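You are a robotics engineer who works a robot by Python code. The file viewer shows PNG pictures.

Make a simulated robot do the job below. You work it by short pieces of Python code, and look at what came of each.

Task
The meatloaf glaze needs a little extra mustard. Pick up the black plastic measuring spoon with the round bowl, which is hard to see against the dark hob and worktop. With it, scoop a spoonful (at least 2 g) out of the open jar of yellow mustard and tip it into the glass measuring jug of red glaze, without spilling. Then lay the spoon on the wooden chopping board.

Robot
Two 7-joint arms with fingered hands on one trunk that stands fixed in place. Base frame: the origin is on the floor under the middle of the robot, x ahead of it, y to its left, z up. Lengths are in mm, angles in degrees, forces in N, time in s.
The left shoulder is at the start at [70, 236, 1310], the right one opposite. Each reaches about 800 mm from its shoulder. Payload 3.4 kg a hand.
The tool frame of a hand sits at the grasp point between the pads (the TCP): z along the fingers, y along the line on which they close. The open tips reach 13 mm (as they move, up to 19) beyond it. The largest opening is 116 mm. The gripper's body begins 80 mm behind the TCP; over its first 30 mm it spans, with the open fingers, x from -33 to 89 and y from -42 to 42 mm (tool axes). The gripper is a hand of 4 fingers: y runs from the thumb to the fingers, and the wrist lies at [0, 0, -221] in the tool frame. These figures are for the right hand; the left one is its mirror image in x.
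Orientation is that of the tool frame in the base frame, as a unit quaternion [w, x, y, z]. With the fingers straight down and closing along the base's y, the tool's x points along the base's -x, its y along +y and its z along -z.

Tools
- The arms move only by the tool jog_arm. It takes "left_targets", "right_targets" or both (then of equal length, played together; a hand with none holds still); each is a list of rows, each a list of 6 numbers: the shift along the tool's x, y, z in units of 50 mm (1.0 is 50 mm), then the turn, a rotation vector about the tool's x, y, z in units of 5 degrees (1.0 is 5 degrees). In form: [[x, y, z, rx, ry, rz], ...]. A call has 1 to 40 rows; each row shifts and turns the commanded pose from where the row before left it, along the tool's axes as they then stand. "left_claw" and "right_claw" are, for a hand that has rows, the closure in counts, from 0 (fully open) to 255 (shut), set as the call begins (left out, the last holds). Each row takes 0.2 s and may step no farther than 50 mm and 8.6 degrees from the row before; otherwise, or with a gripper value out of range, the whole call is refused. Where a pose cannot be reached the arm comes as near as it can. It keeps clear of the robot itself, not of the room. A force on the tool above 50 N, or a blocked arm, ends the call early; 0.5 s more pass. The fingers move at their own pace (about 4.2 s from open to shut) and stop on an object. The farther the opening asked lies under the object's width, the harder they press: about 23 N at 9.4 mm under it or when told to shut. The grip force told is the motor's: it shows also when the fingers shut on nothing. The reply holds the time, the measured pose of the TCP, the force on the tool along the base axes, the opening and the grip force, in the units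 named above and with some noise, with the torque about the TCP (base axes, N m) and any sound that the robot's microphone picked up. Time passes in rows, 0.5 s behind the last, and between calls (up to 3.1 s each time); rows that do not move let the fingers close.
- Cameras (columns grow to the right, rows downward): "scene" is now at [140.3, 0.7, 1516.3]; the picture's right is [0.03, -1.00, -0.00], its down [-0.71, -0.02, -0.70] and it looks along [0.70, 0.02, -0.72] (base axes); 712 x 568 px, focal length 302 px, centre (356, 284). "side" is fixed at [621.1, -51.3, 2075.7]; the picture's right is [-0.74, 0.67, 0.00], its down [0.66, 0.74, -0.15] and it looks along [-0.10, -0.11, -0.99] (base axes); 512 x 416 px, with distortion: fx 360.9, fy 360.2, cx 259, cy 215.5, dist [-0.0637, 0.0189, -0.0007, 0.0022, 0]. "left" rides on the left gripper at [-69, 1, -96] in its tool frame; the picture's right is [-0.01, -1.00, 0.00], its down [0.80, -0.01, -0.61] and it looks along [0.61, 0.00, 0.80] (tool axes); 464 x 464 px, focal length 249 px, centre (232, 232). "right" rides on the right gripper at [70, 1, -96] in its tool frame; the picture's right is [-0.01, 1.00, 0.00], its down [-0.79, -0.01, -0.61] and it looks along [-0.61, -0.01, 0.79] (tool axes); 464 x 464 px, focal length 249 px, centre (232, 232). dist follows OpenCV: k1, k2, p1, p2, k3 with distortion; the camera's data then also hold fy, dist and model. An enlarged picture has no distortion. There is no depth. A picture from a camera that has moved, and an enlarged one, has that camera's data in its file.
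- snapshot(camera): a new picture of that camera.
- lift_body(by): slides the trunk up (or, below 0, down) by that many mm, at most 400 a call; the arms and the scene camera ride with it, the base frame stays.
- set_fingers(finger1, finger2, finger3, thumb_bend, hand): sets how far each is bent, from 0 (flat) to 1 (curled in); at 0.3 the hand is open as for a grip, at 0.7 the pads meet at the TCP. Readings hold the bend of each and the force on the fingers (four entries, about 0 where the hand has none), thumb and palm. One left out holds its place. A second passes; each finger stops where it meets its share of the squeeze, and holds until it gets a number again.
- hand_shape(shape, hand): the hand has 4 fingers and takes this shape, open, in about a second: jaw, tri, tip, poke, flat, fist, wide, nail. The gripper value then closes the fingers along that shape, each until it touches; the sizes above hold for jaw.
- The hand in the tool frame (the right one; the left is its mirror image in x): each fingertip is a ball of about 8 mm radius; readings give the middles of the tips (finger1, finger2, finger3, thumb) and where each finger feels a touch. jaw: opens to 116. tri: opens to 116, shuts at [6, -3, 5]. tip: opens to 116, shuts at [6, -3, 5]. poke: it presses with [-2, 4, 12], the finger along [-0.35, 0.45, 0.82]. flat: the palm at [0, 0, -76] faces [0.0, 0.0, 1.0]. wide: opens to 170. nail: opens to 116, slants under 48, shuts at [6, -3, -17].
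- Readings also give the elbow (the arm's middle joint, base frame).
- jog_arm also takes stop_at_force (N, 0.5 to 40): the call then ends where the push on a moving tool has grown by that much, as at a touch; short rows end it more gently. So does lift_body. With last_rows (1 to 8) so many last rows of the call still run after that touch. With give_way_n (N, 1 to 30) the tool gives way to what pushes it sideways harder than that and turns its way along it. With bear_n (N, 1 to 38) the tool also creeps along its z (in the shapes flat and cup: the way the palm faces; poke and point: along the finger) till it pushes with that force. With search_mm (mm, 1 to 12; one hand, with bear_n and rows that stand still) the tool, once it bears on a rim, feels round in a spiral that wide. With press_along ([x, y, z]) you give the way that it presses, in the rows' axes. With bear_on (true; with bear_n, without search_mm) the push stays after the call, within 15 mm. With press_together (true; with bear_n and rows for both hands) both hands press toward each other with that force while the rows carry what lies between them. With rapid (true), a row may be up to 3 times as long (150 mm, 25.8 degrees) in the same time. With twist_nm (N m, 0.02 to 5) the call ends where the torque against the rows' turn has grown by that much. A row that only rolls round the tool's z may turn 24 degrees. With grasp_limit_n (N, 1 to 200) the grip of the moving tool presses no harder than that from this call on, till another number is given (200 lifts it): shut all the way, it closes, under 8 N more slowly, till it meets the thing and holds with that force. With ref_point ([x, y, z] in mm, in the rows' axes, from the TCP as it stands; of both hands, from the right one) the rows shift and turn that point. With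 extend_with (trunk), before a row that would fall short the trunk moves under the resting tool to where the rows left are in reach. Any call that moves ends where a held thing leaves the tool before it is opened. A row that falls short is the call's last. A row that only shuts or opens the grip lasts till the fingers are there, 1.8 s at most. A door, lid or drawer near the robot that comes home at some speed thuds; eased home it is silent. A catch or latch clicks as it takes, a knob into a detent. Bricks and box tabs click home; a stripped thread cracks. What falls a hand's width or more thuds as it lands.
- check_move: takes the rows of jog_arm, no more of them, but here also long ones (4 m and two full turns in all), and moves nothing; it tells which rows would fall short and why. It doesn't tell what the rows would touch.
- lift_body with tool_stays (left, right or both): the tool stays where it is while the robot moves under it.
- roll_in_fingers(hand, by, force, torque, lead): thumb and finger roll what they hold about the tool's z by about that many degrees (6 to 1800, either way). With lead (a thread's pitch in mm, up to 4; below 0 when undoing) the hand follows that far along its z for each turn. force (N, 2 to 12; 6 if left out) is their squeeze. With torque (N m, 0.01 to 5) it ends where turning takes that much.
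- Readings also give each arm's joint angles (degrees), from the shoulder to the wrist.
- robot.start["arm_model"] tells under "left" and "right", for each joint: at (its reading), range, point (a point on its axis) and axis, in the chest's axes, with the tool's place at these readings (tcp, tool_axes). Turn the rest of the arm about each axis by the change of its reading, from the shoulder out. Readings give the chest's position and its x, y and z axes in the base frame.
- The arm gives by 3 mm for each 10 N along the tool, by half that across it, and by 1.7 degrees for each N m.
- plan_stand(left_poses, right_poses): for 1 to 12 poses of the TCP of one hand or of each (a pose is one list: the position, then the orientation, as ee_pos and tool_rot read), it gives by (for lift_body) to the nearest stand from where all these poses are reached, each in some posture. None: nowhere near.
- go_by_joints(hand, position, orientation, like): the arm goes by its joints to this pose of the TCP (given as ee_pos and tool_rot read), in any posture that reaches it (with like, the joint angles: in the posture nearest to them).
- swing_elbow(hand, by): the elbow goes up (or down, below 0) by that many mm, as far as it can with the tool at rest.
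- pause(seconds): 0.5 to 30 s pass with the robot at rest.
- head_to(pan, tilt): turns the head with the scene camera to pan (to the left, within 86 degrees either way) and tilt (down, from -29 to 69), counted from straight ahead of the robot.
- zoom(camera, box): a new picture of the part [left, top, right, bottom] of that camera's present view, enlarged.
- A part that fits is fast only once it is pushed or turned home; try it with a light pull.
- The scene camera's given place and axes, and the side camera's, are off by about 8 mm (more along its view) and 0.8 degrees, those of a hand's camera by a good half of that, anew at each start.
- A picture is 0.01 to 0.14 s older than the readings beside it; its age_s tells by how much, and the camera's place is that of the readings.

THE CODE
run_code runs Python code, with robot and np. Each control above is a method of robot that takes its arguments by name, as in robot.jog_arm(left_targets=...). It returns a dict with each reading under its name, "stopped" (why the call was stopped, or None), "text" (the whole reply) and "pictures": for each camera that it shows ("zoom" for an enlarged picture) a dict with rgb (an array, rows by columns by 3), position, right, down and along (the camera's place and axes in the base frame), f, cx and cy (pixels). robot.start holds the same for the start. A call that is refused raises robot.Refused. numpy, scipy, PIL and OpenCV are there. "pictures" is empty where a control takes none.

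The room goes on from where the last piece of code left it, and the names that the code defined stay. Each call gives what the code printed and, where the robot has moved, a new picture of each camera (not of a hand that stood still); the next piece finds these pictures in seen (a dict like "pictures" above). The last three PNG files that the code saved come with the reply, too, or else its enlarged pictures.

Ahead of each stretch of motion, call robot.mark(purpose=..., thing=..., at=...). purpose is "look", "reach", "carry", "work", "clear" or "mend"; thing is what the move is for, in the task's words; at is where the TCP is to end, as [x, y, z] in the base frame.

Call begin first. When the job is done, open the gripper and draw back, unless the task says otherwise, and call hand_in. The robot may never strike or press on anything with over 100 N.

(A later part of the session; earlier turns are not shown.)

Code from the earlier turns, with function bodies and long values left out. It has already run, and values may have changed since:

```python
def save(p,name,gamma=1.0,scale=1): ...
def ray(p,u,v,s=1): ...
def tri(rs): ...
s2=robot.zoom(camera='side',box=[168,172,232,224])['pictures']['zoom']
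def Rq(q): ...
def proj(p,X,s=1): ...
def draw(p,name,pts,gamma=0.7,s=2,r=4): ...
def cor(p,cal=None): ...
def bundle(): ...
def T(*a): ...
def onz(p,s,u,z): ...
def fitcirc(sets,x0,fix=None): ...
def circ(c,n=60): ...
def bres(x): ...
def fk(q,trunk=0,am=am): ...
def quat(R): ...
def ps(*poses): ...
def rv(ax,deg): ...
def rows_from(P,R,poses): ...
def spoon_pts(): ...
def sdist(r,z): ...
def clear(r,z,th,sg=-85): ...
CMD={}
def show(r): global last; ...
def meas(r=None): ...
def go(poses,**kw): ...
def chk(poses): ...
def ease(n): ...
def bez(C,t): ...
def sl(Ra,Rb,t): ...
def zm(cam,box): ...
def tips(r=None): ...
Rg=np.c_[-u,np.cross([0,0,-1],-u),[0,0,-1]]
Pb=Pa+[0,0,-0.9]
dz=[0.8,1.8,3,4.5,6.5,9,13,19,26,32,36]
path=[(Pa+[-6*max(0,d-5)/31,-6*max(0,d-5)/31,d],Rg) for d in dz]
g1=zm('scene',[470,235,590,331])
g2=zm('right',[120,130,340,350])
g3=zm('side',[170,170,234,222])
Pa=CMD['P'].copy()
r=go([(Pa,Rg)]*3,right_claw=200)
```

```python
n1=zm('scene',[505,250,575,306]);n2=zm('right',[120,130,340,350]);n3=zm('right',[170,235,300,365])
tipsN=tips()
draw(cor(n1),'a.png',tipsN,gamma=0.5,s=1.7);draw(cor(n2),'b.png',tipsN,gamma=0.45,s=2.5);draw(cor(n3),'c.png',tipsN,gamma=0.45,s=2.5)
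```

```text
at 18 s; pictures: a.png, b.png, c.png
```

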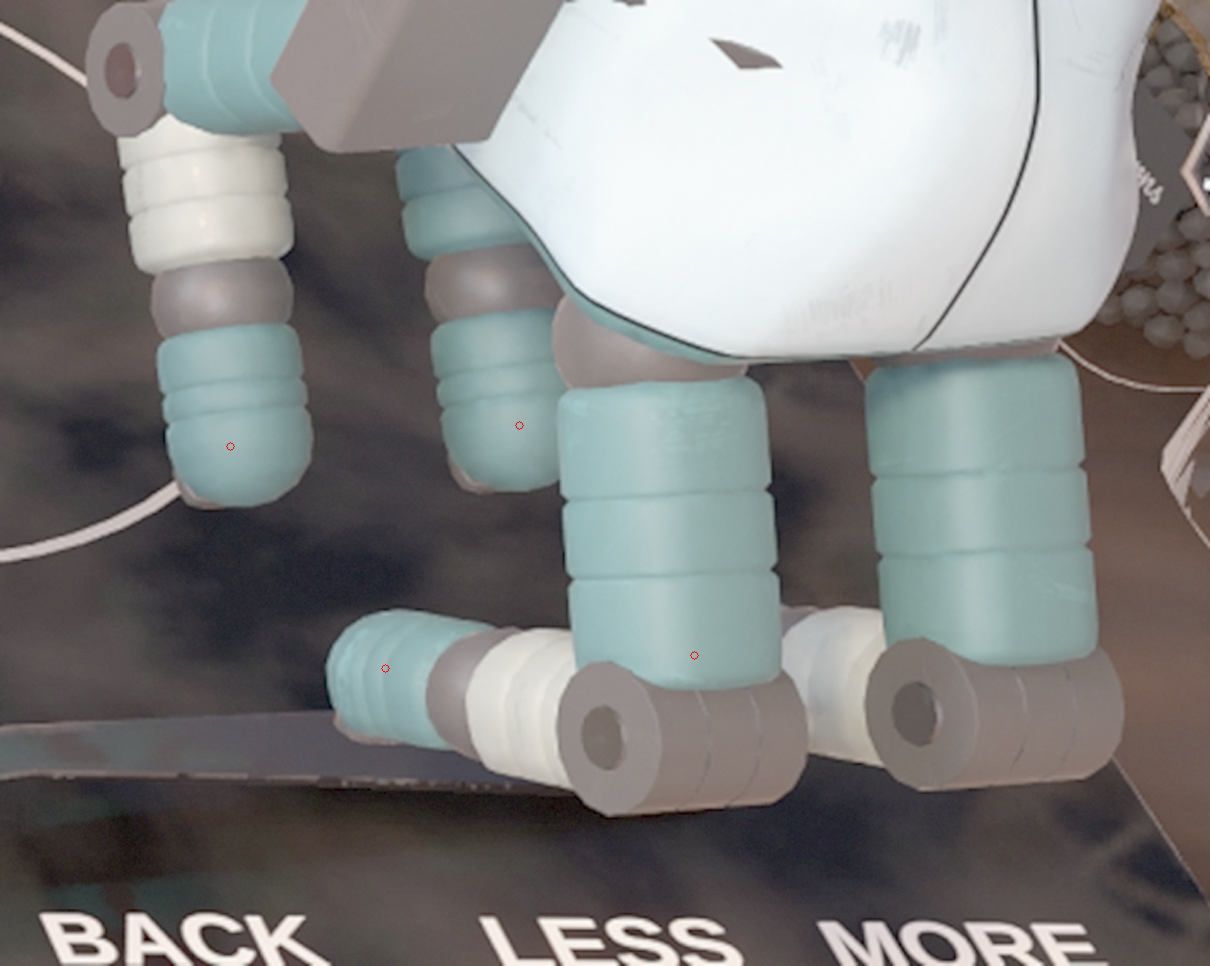

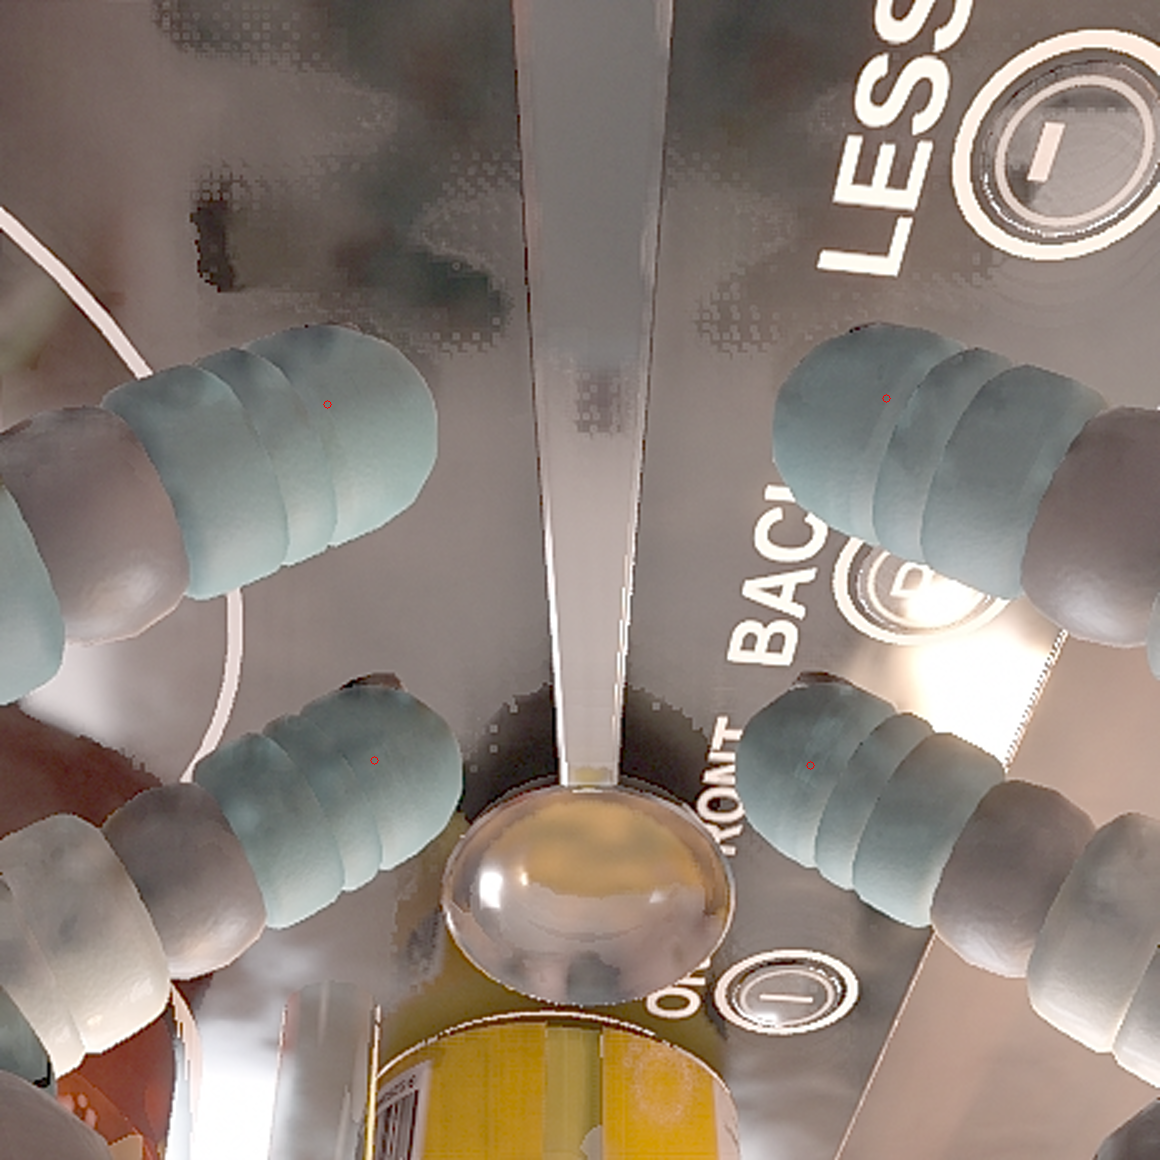

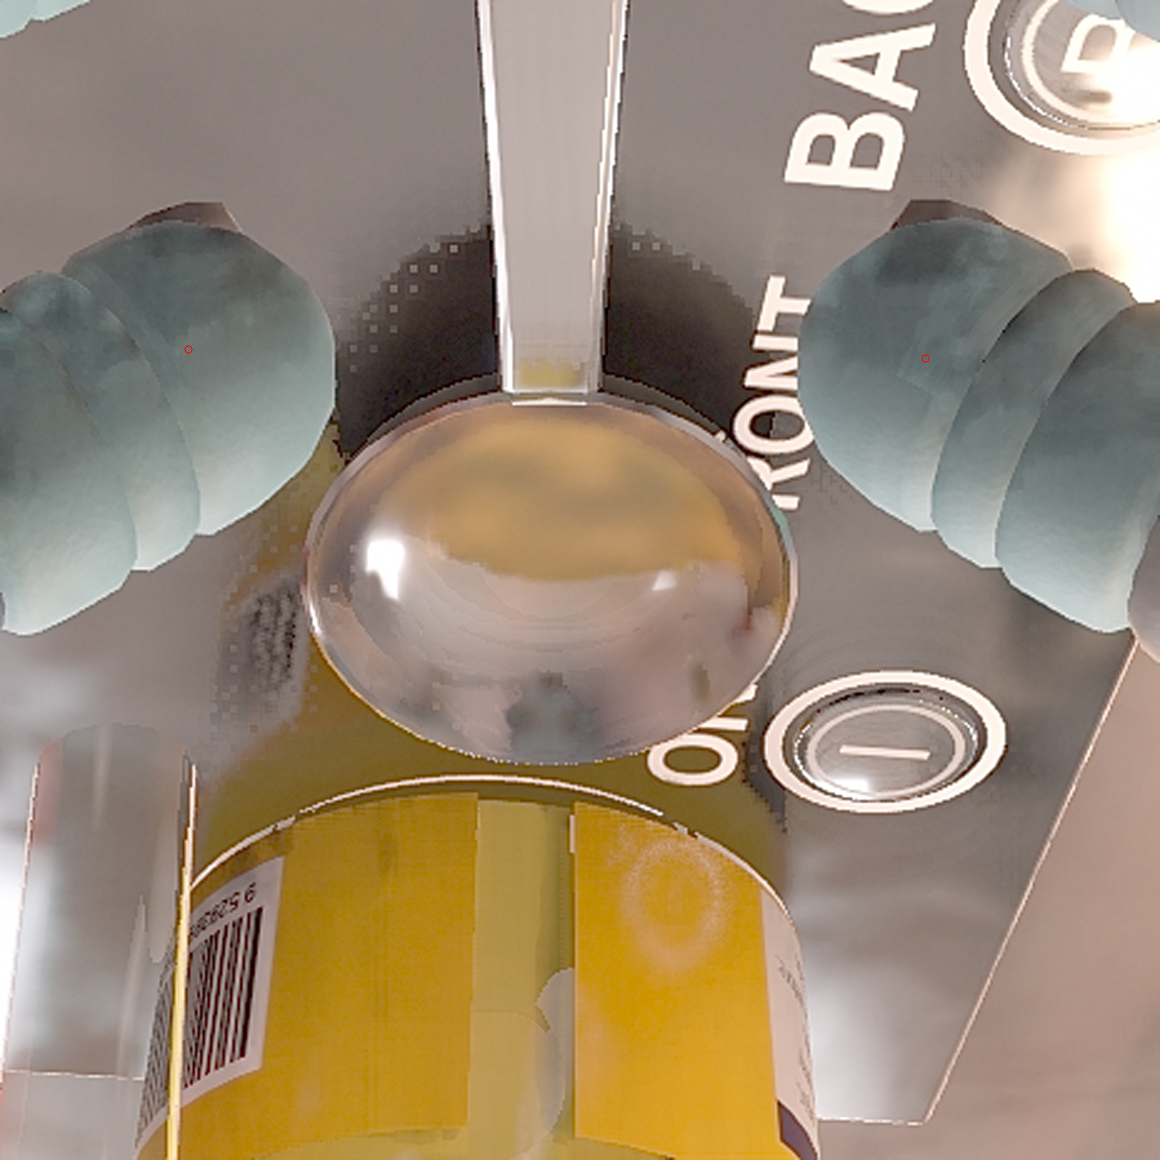

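```python
def intool(p,s,uv,ax,val,pose=None):
    Pm,Rm=pose or meas();o,d=ray(cor(p),*uv,s);o=Rm.T@(o-Pm);d=Rm.T@d
    return o+d*(val-o[ax])/d[ax]
print('thumb tip',intool(n2,2.5,(325,432),0,19),'dip',intool(n2,2.5,(70,527),0,19))
print('f1 tip',intool(n2,2.5,(886,432),0,19),'dip',intool(n2,2.5,(1135,527),0,19))
print('f3 tip',intool(n3,2.5,(188,365),0,-19),'dip',intool(n2,2.5,(175,880),0,-19))
print('f2 tip',intool(n3,2.5,(945,365),0,-19),'dip',intool(n2,2.5,(1015,880),0,-19))
for hw in (4,5,6,7): print(hw,'nail',intool(n3,2.5,(222,203),0,-19+hw),intool(n3,2.5,(240,232),0,-19+hw),intool(n3,2.5,(182,203),0,-19+hw),intool(n3,2.5,(912,200),0,-19+hw))
n4=zm('right',[90,0,400,310]);save(n4,'a.png',0.5,2.5)
l1=robot.zoom(camera='scene',box=[345,292,375,324])['pictures']['zoom'];save(l1,'b.png',0.8,1.5)
l2=robot.zoom(camera='side',box=[322,222,358,252])['pictures']['zoom'];save(l2,'c.png',0.8,2)
print(l1['f'],l2['f'])
```

```text
thumb tip [ 19.   -19.63 -21.03] dip [ 19.   -34.23 -32.61]
f1 tip [ 19.    20.69 -20.65] dip [ 19.    34.9  -31.98]
f3 tip [-19.   -20.14 -18.25] dip [-19.   -35.07 -30.8 ]
f2 tip [-19.    20.55 -17.91] dip [-19.    35.01 -30.23]
4 nail [-15.   -19.02  -9.83] [-15.   -17.74 -12.14] [-15.   -21.25  -9.85] [-15.    19.44  -9.25]
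5 nail [-14.  -18.8 -10.9] [-14.   -17.54 -13.19] [-14.   -21.   -10.92] [-14.    19.21 -10.33]
6 nail [-13.   -18.58 -11.97] [-13.   -17.33 -14.23] [-13.   -20.75 -11.99] [-13.    18.98 -11.41]
7 nail [-12.   -18.35 -13.05] [-12.   -17.12 -15.28] [-12.   -20.5  -13.06] [-12.    18.75 -12.49]
4838.7 4981.0
at 18 s; pictures: a.png, b.png, c.png
```

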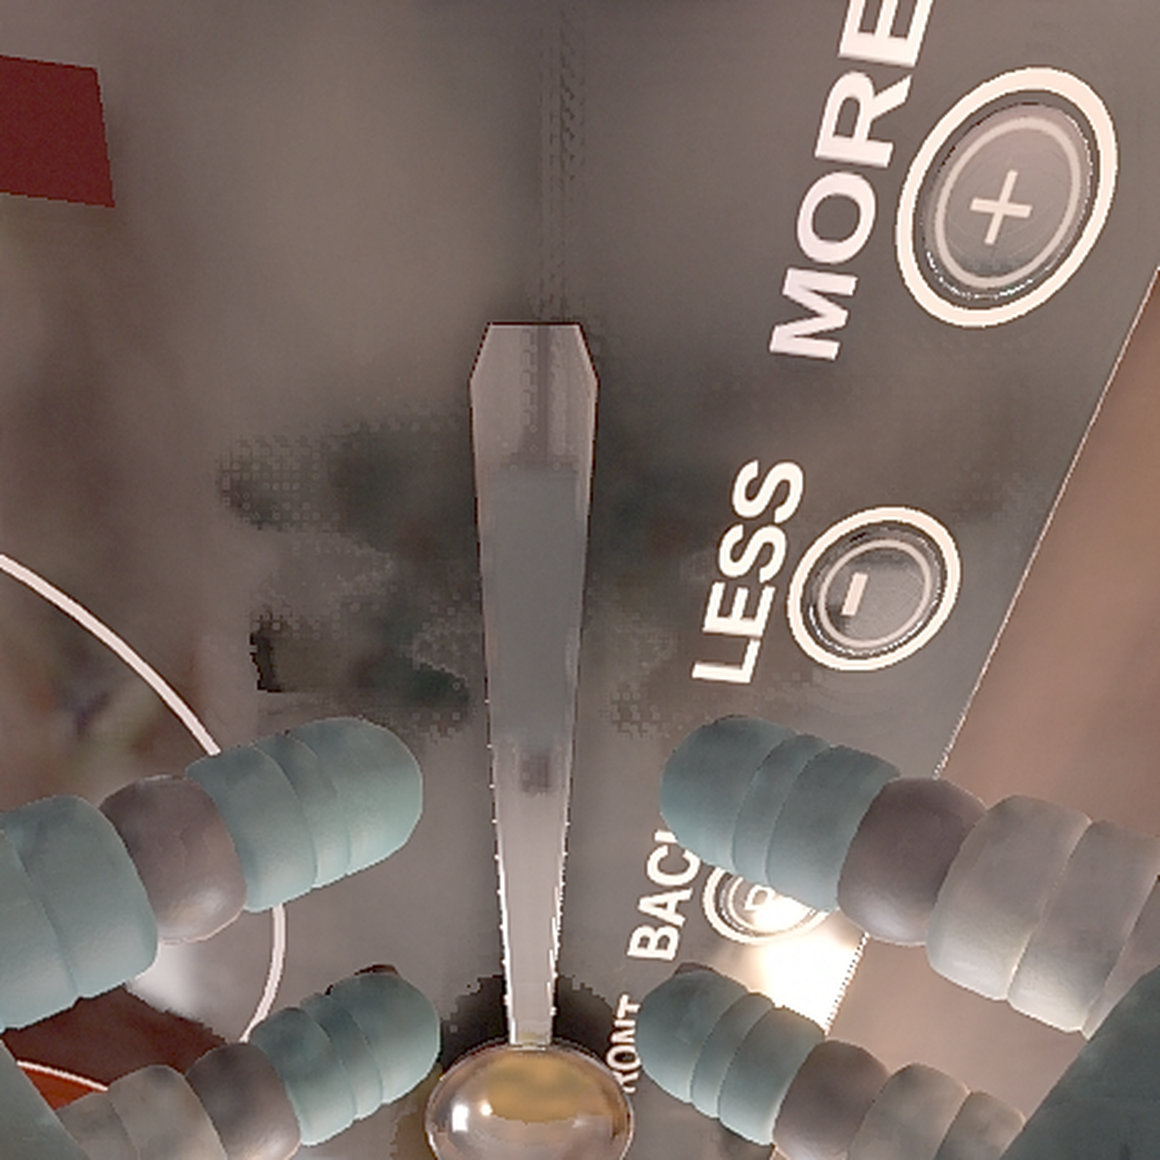

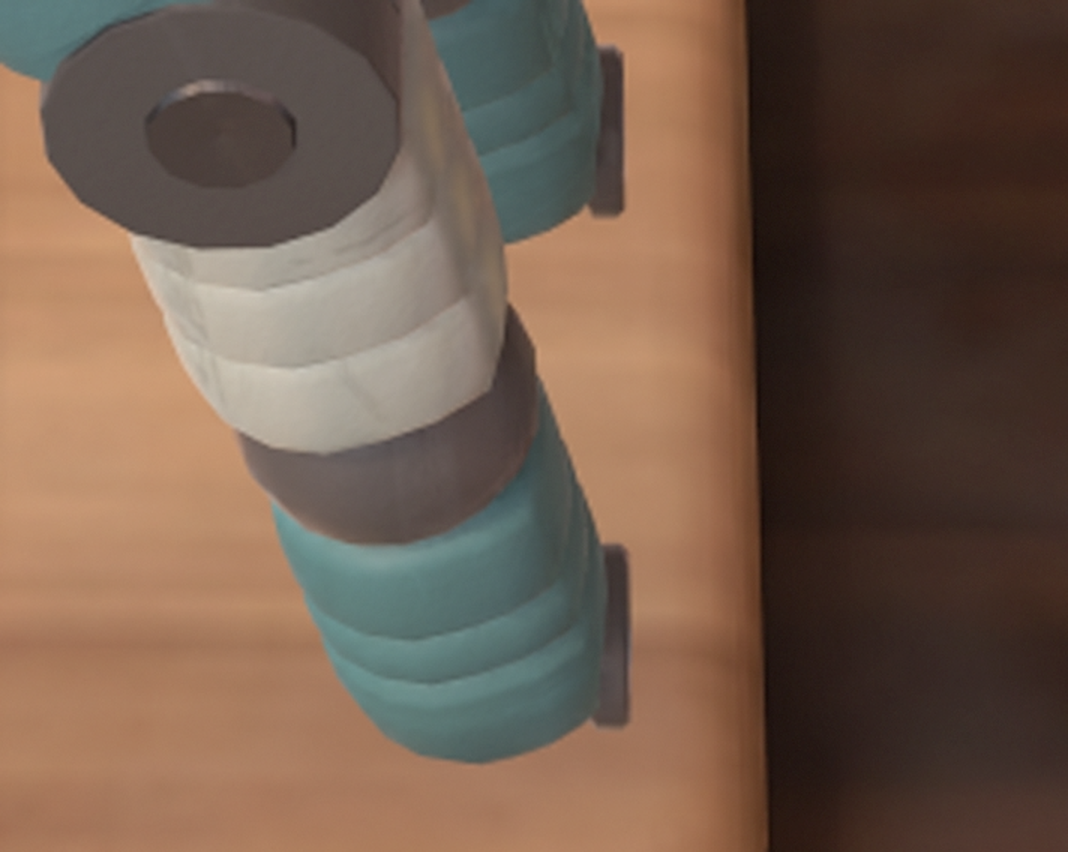

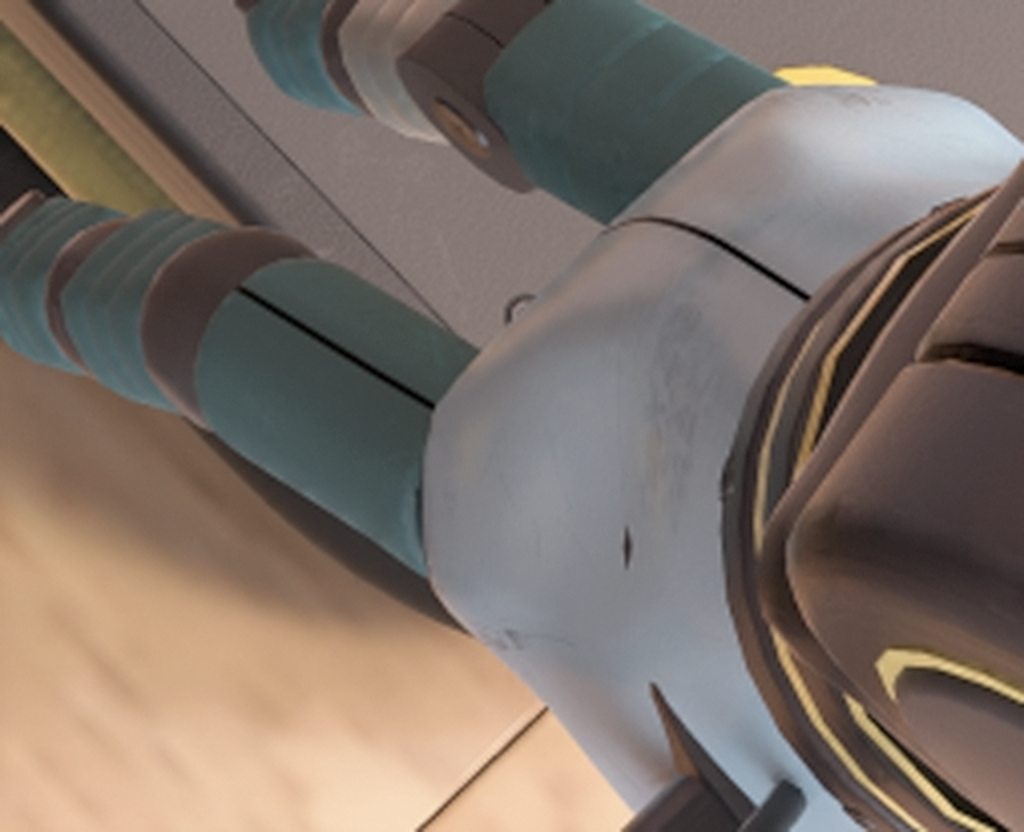

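```python
eA=(onz(n4,2.5,(489,324),906.5)+onz(n4,2.5,(581,324),906.5))/2
jA=(onz(n3,2.5,(499,392),915)+onz(n3,2.5,(603,392),915))/2
print(eA,jA,np.linalg.norm(jA-eA))
u=jA-eA;u[2]=0;u/=np.linalg.norm(u);print(u)
B0=eA+u*140.2;B0[2]=914.9;print('bowl',B0)
slope=0.11;nh=np.array([0,0,1.])-slope*u
def onhandle(p,s,uv):
    o,d=ray(cor(p),*uv,s);return o+d*((eA+[0,0,-0.3]-o)@nh)/(d@nh)
for row,a,b in [(380,470,599),(550,478,589),(700,486,579),(850,498,566)]:
    A,B=onhandle(n4,2.5,(a,row)),onhandle(n4,2.5,(b,row));print(((A+B)/2-B0)@u,np.linalg.norm(A-B),(A+B)/2)
side=np.cross([0,0,1],u)
Rv=np.c_[-u,np.cross([0,0,-1],-u),[0,0,-1]]
Rn=rv(side,-6.3)@rv(u,-2.3)@Rv;print(Rn)
Nail=B0-u*98;Nail[2]=904.56+0.11*24+0.7   # middle of the four nails
Pn=Nail+Rn[:,2]*7;print(Pn,'wrist dist',np.linalg.norm(Pn-221*Rn[:,2]-[71.6,-234.5,1201]))
Pa=CMD['P'].copy()
path=[(np.r_[(Pa+(Pn-Pa)*min(1,t*1.25))[:2],Pa[2]+(Pn[2]+6-Pa[2])*t],sl(Rg,Rn,t*1.25)) for t in ease(7)]
chk(path+[(Pn,Rn),(Pn-[0,0,3],Rn)])
```

```text
[ 617.42 -436.18  906.5 ] [ 604.99 -320.73  915.  ] 116.42656169508584
[-0.11  0.99  0.  ]
bowl [ 602.42 -296.79  914.9 ]
-134.24457760012865 15.888326121905408 [ 616.8  -430.26  906.86]
-114.12512540430437 14.89874620555265 [ 614.63 -410.26  909.07]
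-93.11458365384614 13.556677749261453 [ 612.39 -389.37  911.38]
-68.14958840496526 10.84542772791275 [ 609.64 -364.55  914.13]
[[ 0.11 -0.99  0.03]
 [-0.99 -0.1   0.11]
 [-0.11 -0.04 -0.99]]
[ 613.1  -393.43  900.95] wrist dist 571.7165185295212
9 max step 6.559021473217898 1.7865244960084878
every row is in reach
right fingertips at the last pose, as now bent (base frame): [[595.0, -417.0, 912.0], [592.0, -379.0, 916.0], [632.0, -375.0, 917.0], [636.0, -412.0, 913.0]]
at 18 s; pictures: scene, side
```

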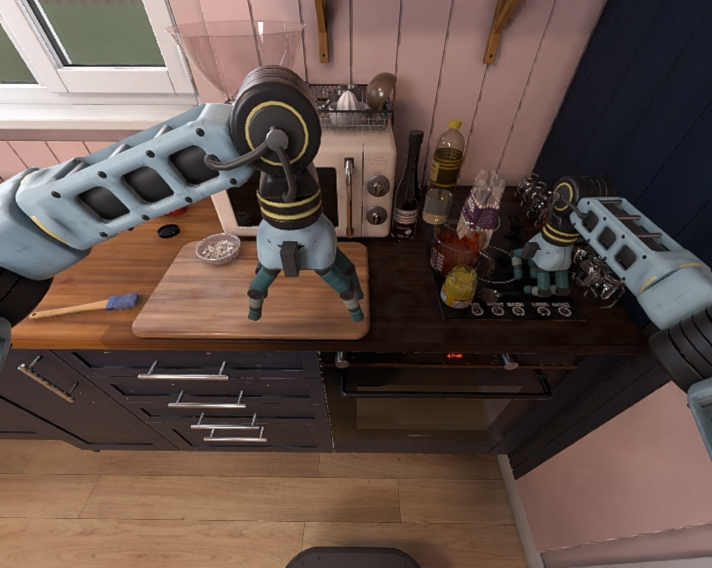

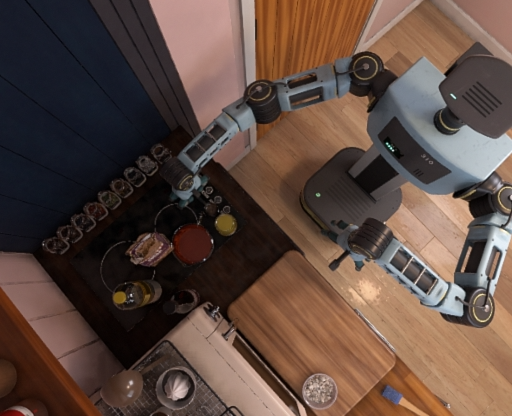

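```python
robot.mark(purpose='mend',thing='black plastic measuring spoon',at=[float(v) for v in Pn])
path2=path[:-1]+[(Pn+[0,0,d],Rn) for d in (5,3.5,2.4,1.6,0.9,0.3,-0.3,-0.9,-1.5,-2.1,-2.7,-3.3,-3.9)]
r=go(path2,stop_at_force=2.5)
g1=zm('scene',[490,255,580,327]);g2=zm('right',[120,130,340,350])
save(g1,'a.png',0.5,1.6);save(g2,'b.png',0.45,2.2)
```

```text
stopped stopped in row 19 (right hand): the force on the tool changed by as much as was asked; the commanded pose now lies on the row's line, as far along as the tool got
time_s 22.9
right_ee_pos [612.7, -394.2, 899.6]
right_tool_rot [-0.051, 0.742, -0.668, -0.027]
right_force [0.4, 0.0, 1.4]
right_torque [-0.02, 0.03, 0.01]
right_grip_width 25.3
right_grasp_force 0.0
right_finger forces [1.2, 0.0, 0.1, 0.1, 0.0, 0.0]
right_fingertips [[19.7, 20.4, -17.8], [-19.3, 19.6, -17.1], [-19.3, -20.4, -16.8], [19.1, -20.1, -17.3]]
right_joint angles [73.2, 34.1, -62.0, 32.6, -106.3, 86.7, -10.9]
right_elbow [303.6, -369.2, 1141.2]
chest position [3.3, 0.3, 1200.6]
right_touch [[22.6, 17.9, -8.7], None, None, None]
right joints allow a turn about the tool's z of [180.0, -160.0]
stopped in row 19 (right hand) the force on the tool changed by as much as was asked; the commanded pose now lies on the row's line, as far along as the tool got
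err [-0.4  -0.77  2.55] [-0.09  0.01 -0.01]
at 23 s; pictures: scene, right, side, a.png, b.png
```

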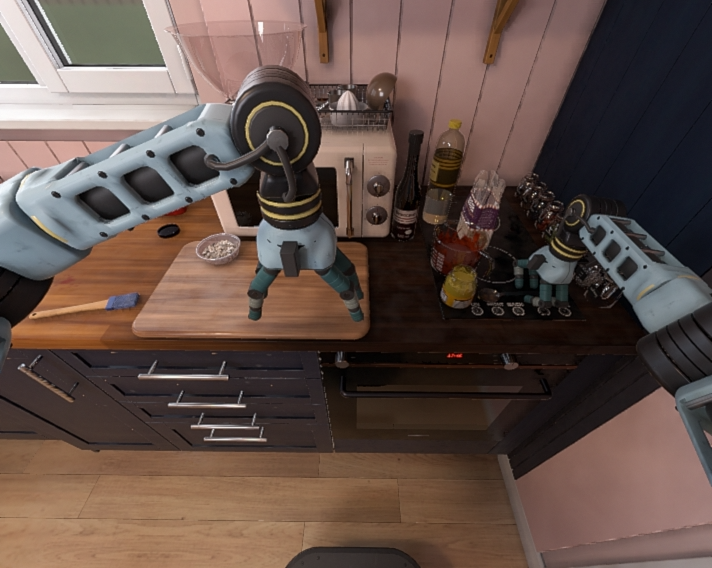

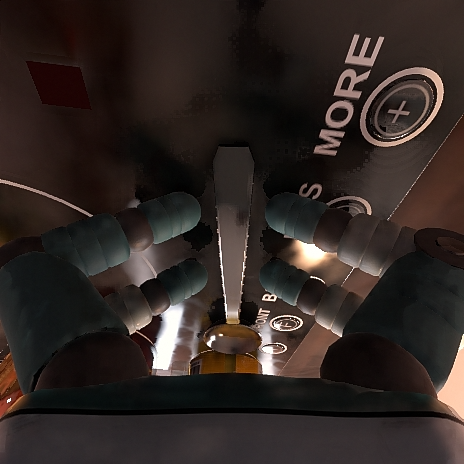

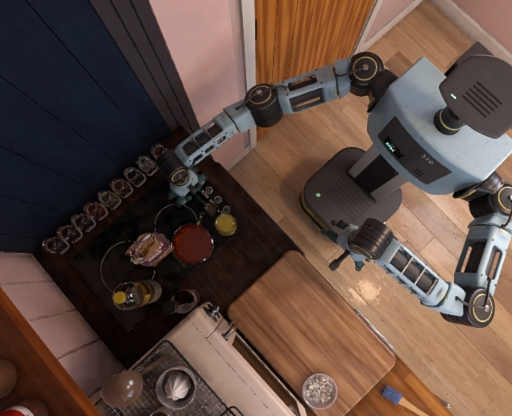

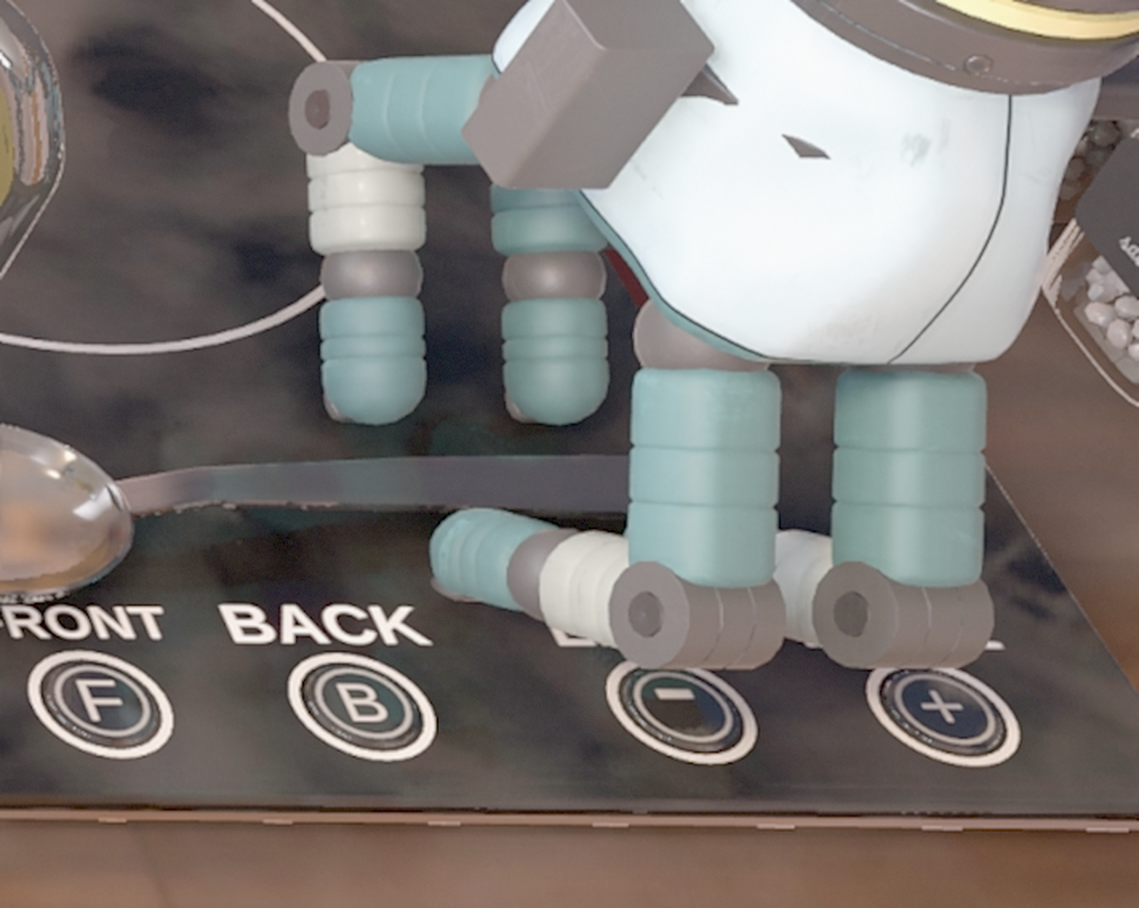

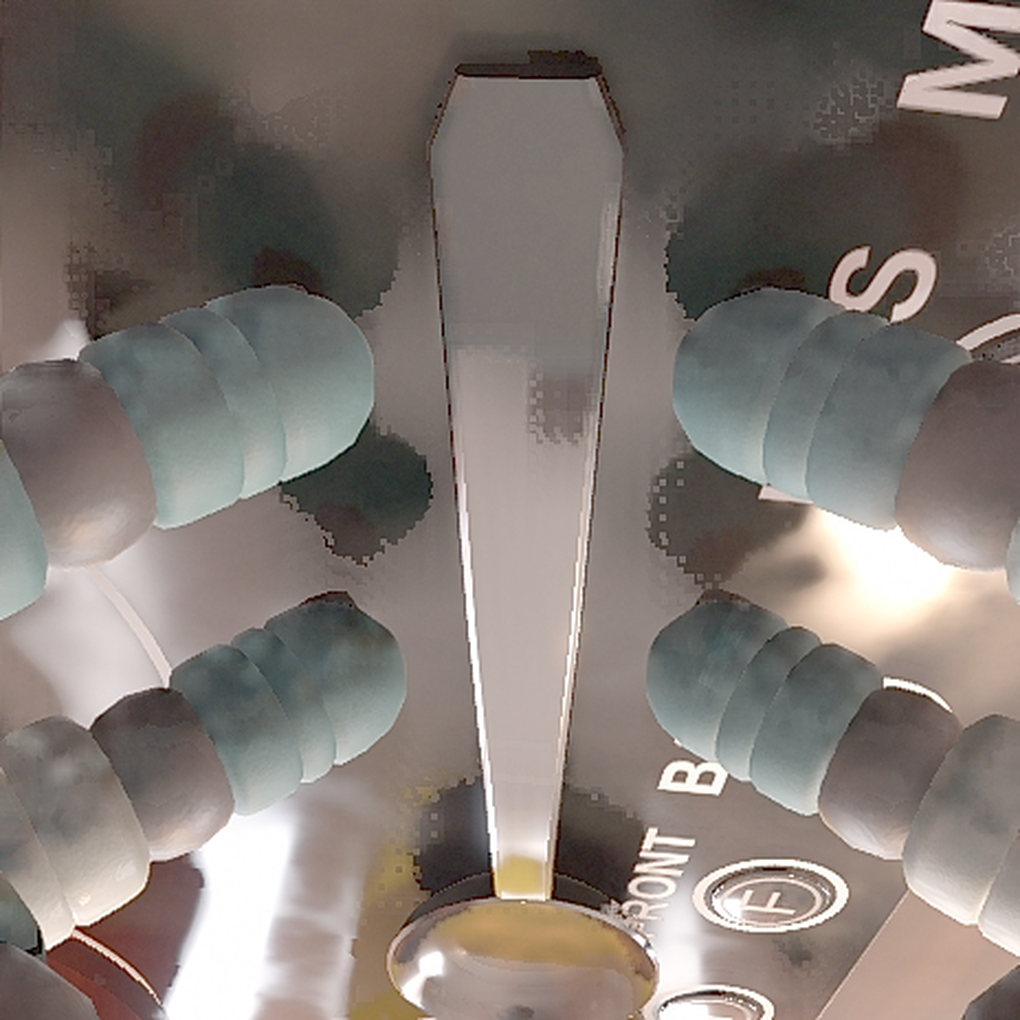

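```python
Pa=CMD['P'].copy();CMD['R']=Rn
robot.mark(purpose='mend',thing='black plastic measuring spoon',at=[float(v) for v in Pa])
r=go([(Pa,Rn)]*9,right_claw=255,grasp_limit_n=5,bear_n=3)
g1=zm('scene',[490,255,580,327]);g2=zm('right',[120,130,340,350])
save(g1,'a.png',0.5,1.6);save(g2,'b.png',0.45,2.2)
```

```text
stopped None
time_s 25.6
right_ee_pos [613.1, -394.4, 900.4]
right_tool_rot [-0.052, 0.742, -0.668, -0.026]
right_force [0.5, -0.5, 2.7]
right_torque [-0.03, -0.02, 0.02]
right_grip_width 6.7
right_grasp_force 4.5
right_finger forces [3.8, 2.2, 2.2, 0.0, 3.6, 0.0]
right_fingertips [[19.2, 9.9, -19.6], [-19.0, 9.7, -18.8], [-19.6, -10.1, -19.1], [19.3, -11.1, -17.2]]
right_joint angles [73.2, 34.2, -62.0, 32.9, -106.2, 86.7, -10.8]
right_elbow [305.5, -368.5, 1142.3]
chest position [3.0, 0.4, 1200.7]
left_mean force [-0.2, -0.06, -0.14]
right_mean force [-0.03, -0.54, 3.24]
right_touch [[21.3, 7.2, -11.4], [-16.0, 6.1, -12.0], [-16.2, -7.4, -11.3], [22.2, -6.7, -11.5]]
right joints allow a turn about the tool's z of [180.0, -160.0]
err [ 0.4 -0.2  0.8] [-0.08 -0.15 -0.02]
at 26 s; pictures: scene, right, side, a.png, b.png
```

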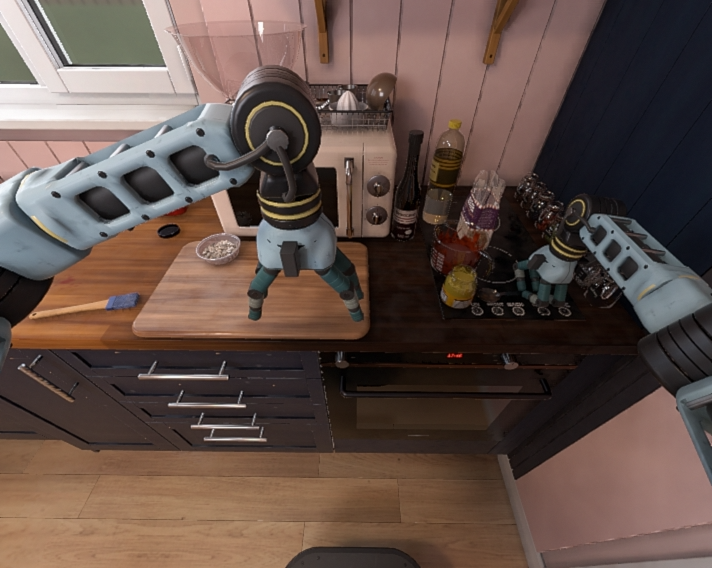

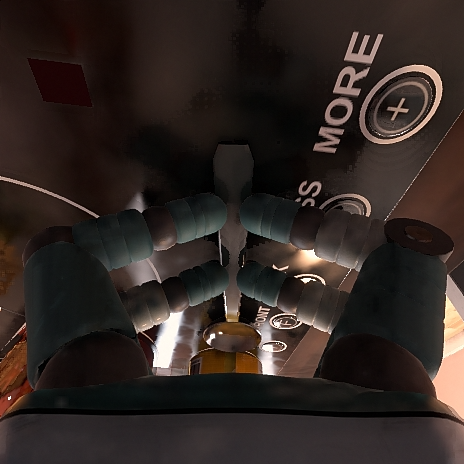

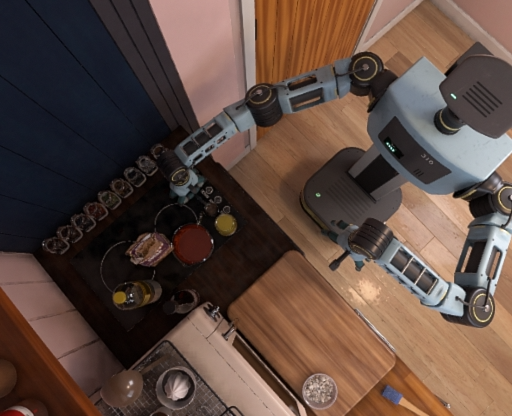

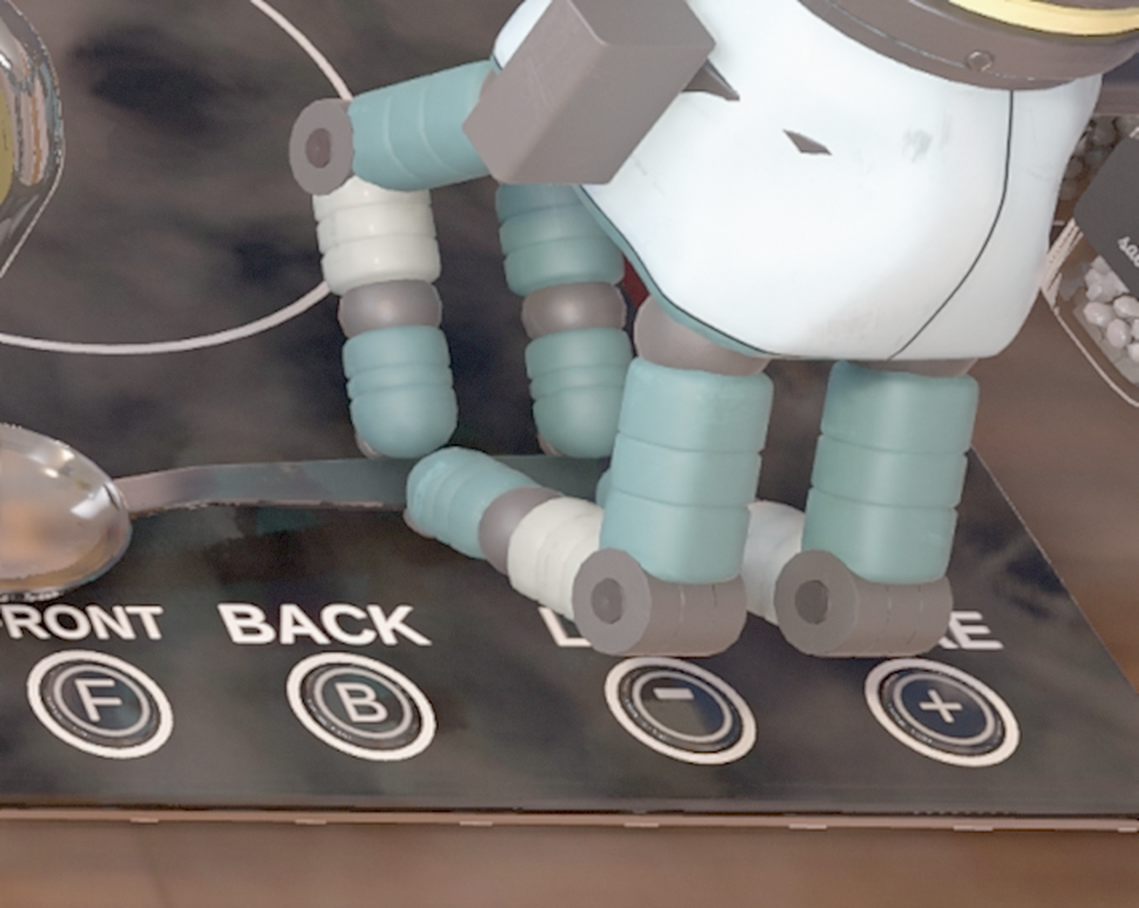

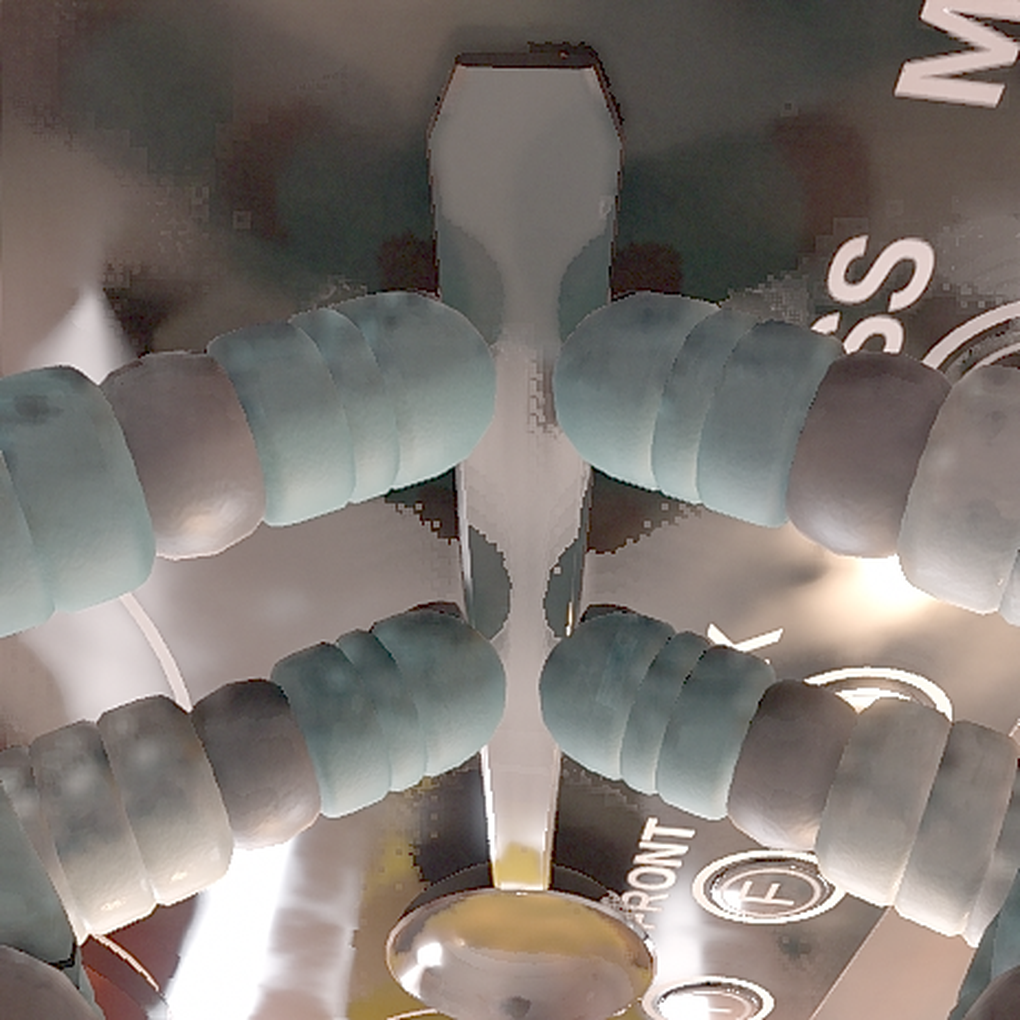

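```python
g2_0=g2;pose0=meas()
CMD['P']=meas()[0]-[0,0,0.9];Pa=CMD['P'].copy()
dz=[2,6,12,19,26,32,36]
path=[(Pa+[-5*max(0,d-12)/24,0,d],Rn) for d in dz]
robot.mark(purpose='carry',thing='black plastic measuring spoon',at=[float(v) for v in path[-1][0]])
r=go(path)
g1=zm('scene',[470,235,590,331]);g2=zm('right',[120,130,340,350])
save(g1,'a.png',0.55,1.6);save(g2,'b.png',0.45,2.2)
```

```text
stopped stopped in row 7 (right hand): the held thing left the tool; the commanded pose is now the measured one
time_s 27.3
right_ee_pos [608.4, -393.9, 932.1]
right_tool_rot [-0.052, 0.743, -0.667, -0.026]
right_force [0.3, 0.7, -0.3]
right_torque [0.01, -0.02, 0.0]
right_grip_width 0.0
right_grasp_force 3.1
right_finger forces [0.1, 0.0, 0.1, 0.1, 0.0, 0.0]
right_fingertips [[19.7, 5.9, -16.9], [-19.3, 6.4, -17.0], [-19.5, -7.1, -17.3], [18.7, -6.9, -17.0]]
right_joint angles [74.5, 38.2, -61.6, 40.5, -105.6, 90.8, -7.1]
right_elbow [296.2, -384.6, 1155.6]
chest position [3.3, 0.1, 1200.6]
right joints allow a turn about the tool's z of [180.0, -160.0]
stopped in row 7 (right hand) the held thing left the tool; the commanded pose is now the measured one
err [ 0.3  0.5 -3.4] [-0.08 -0.16  0.14]
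at 27 s; pictures: scene, right, side, a.png, b.png
```

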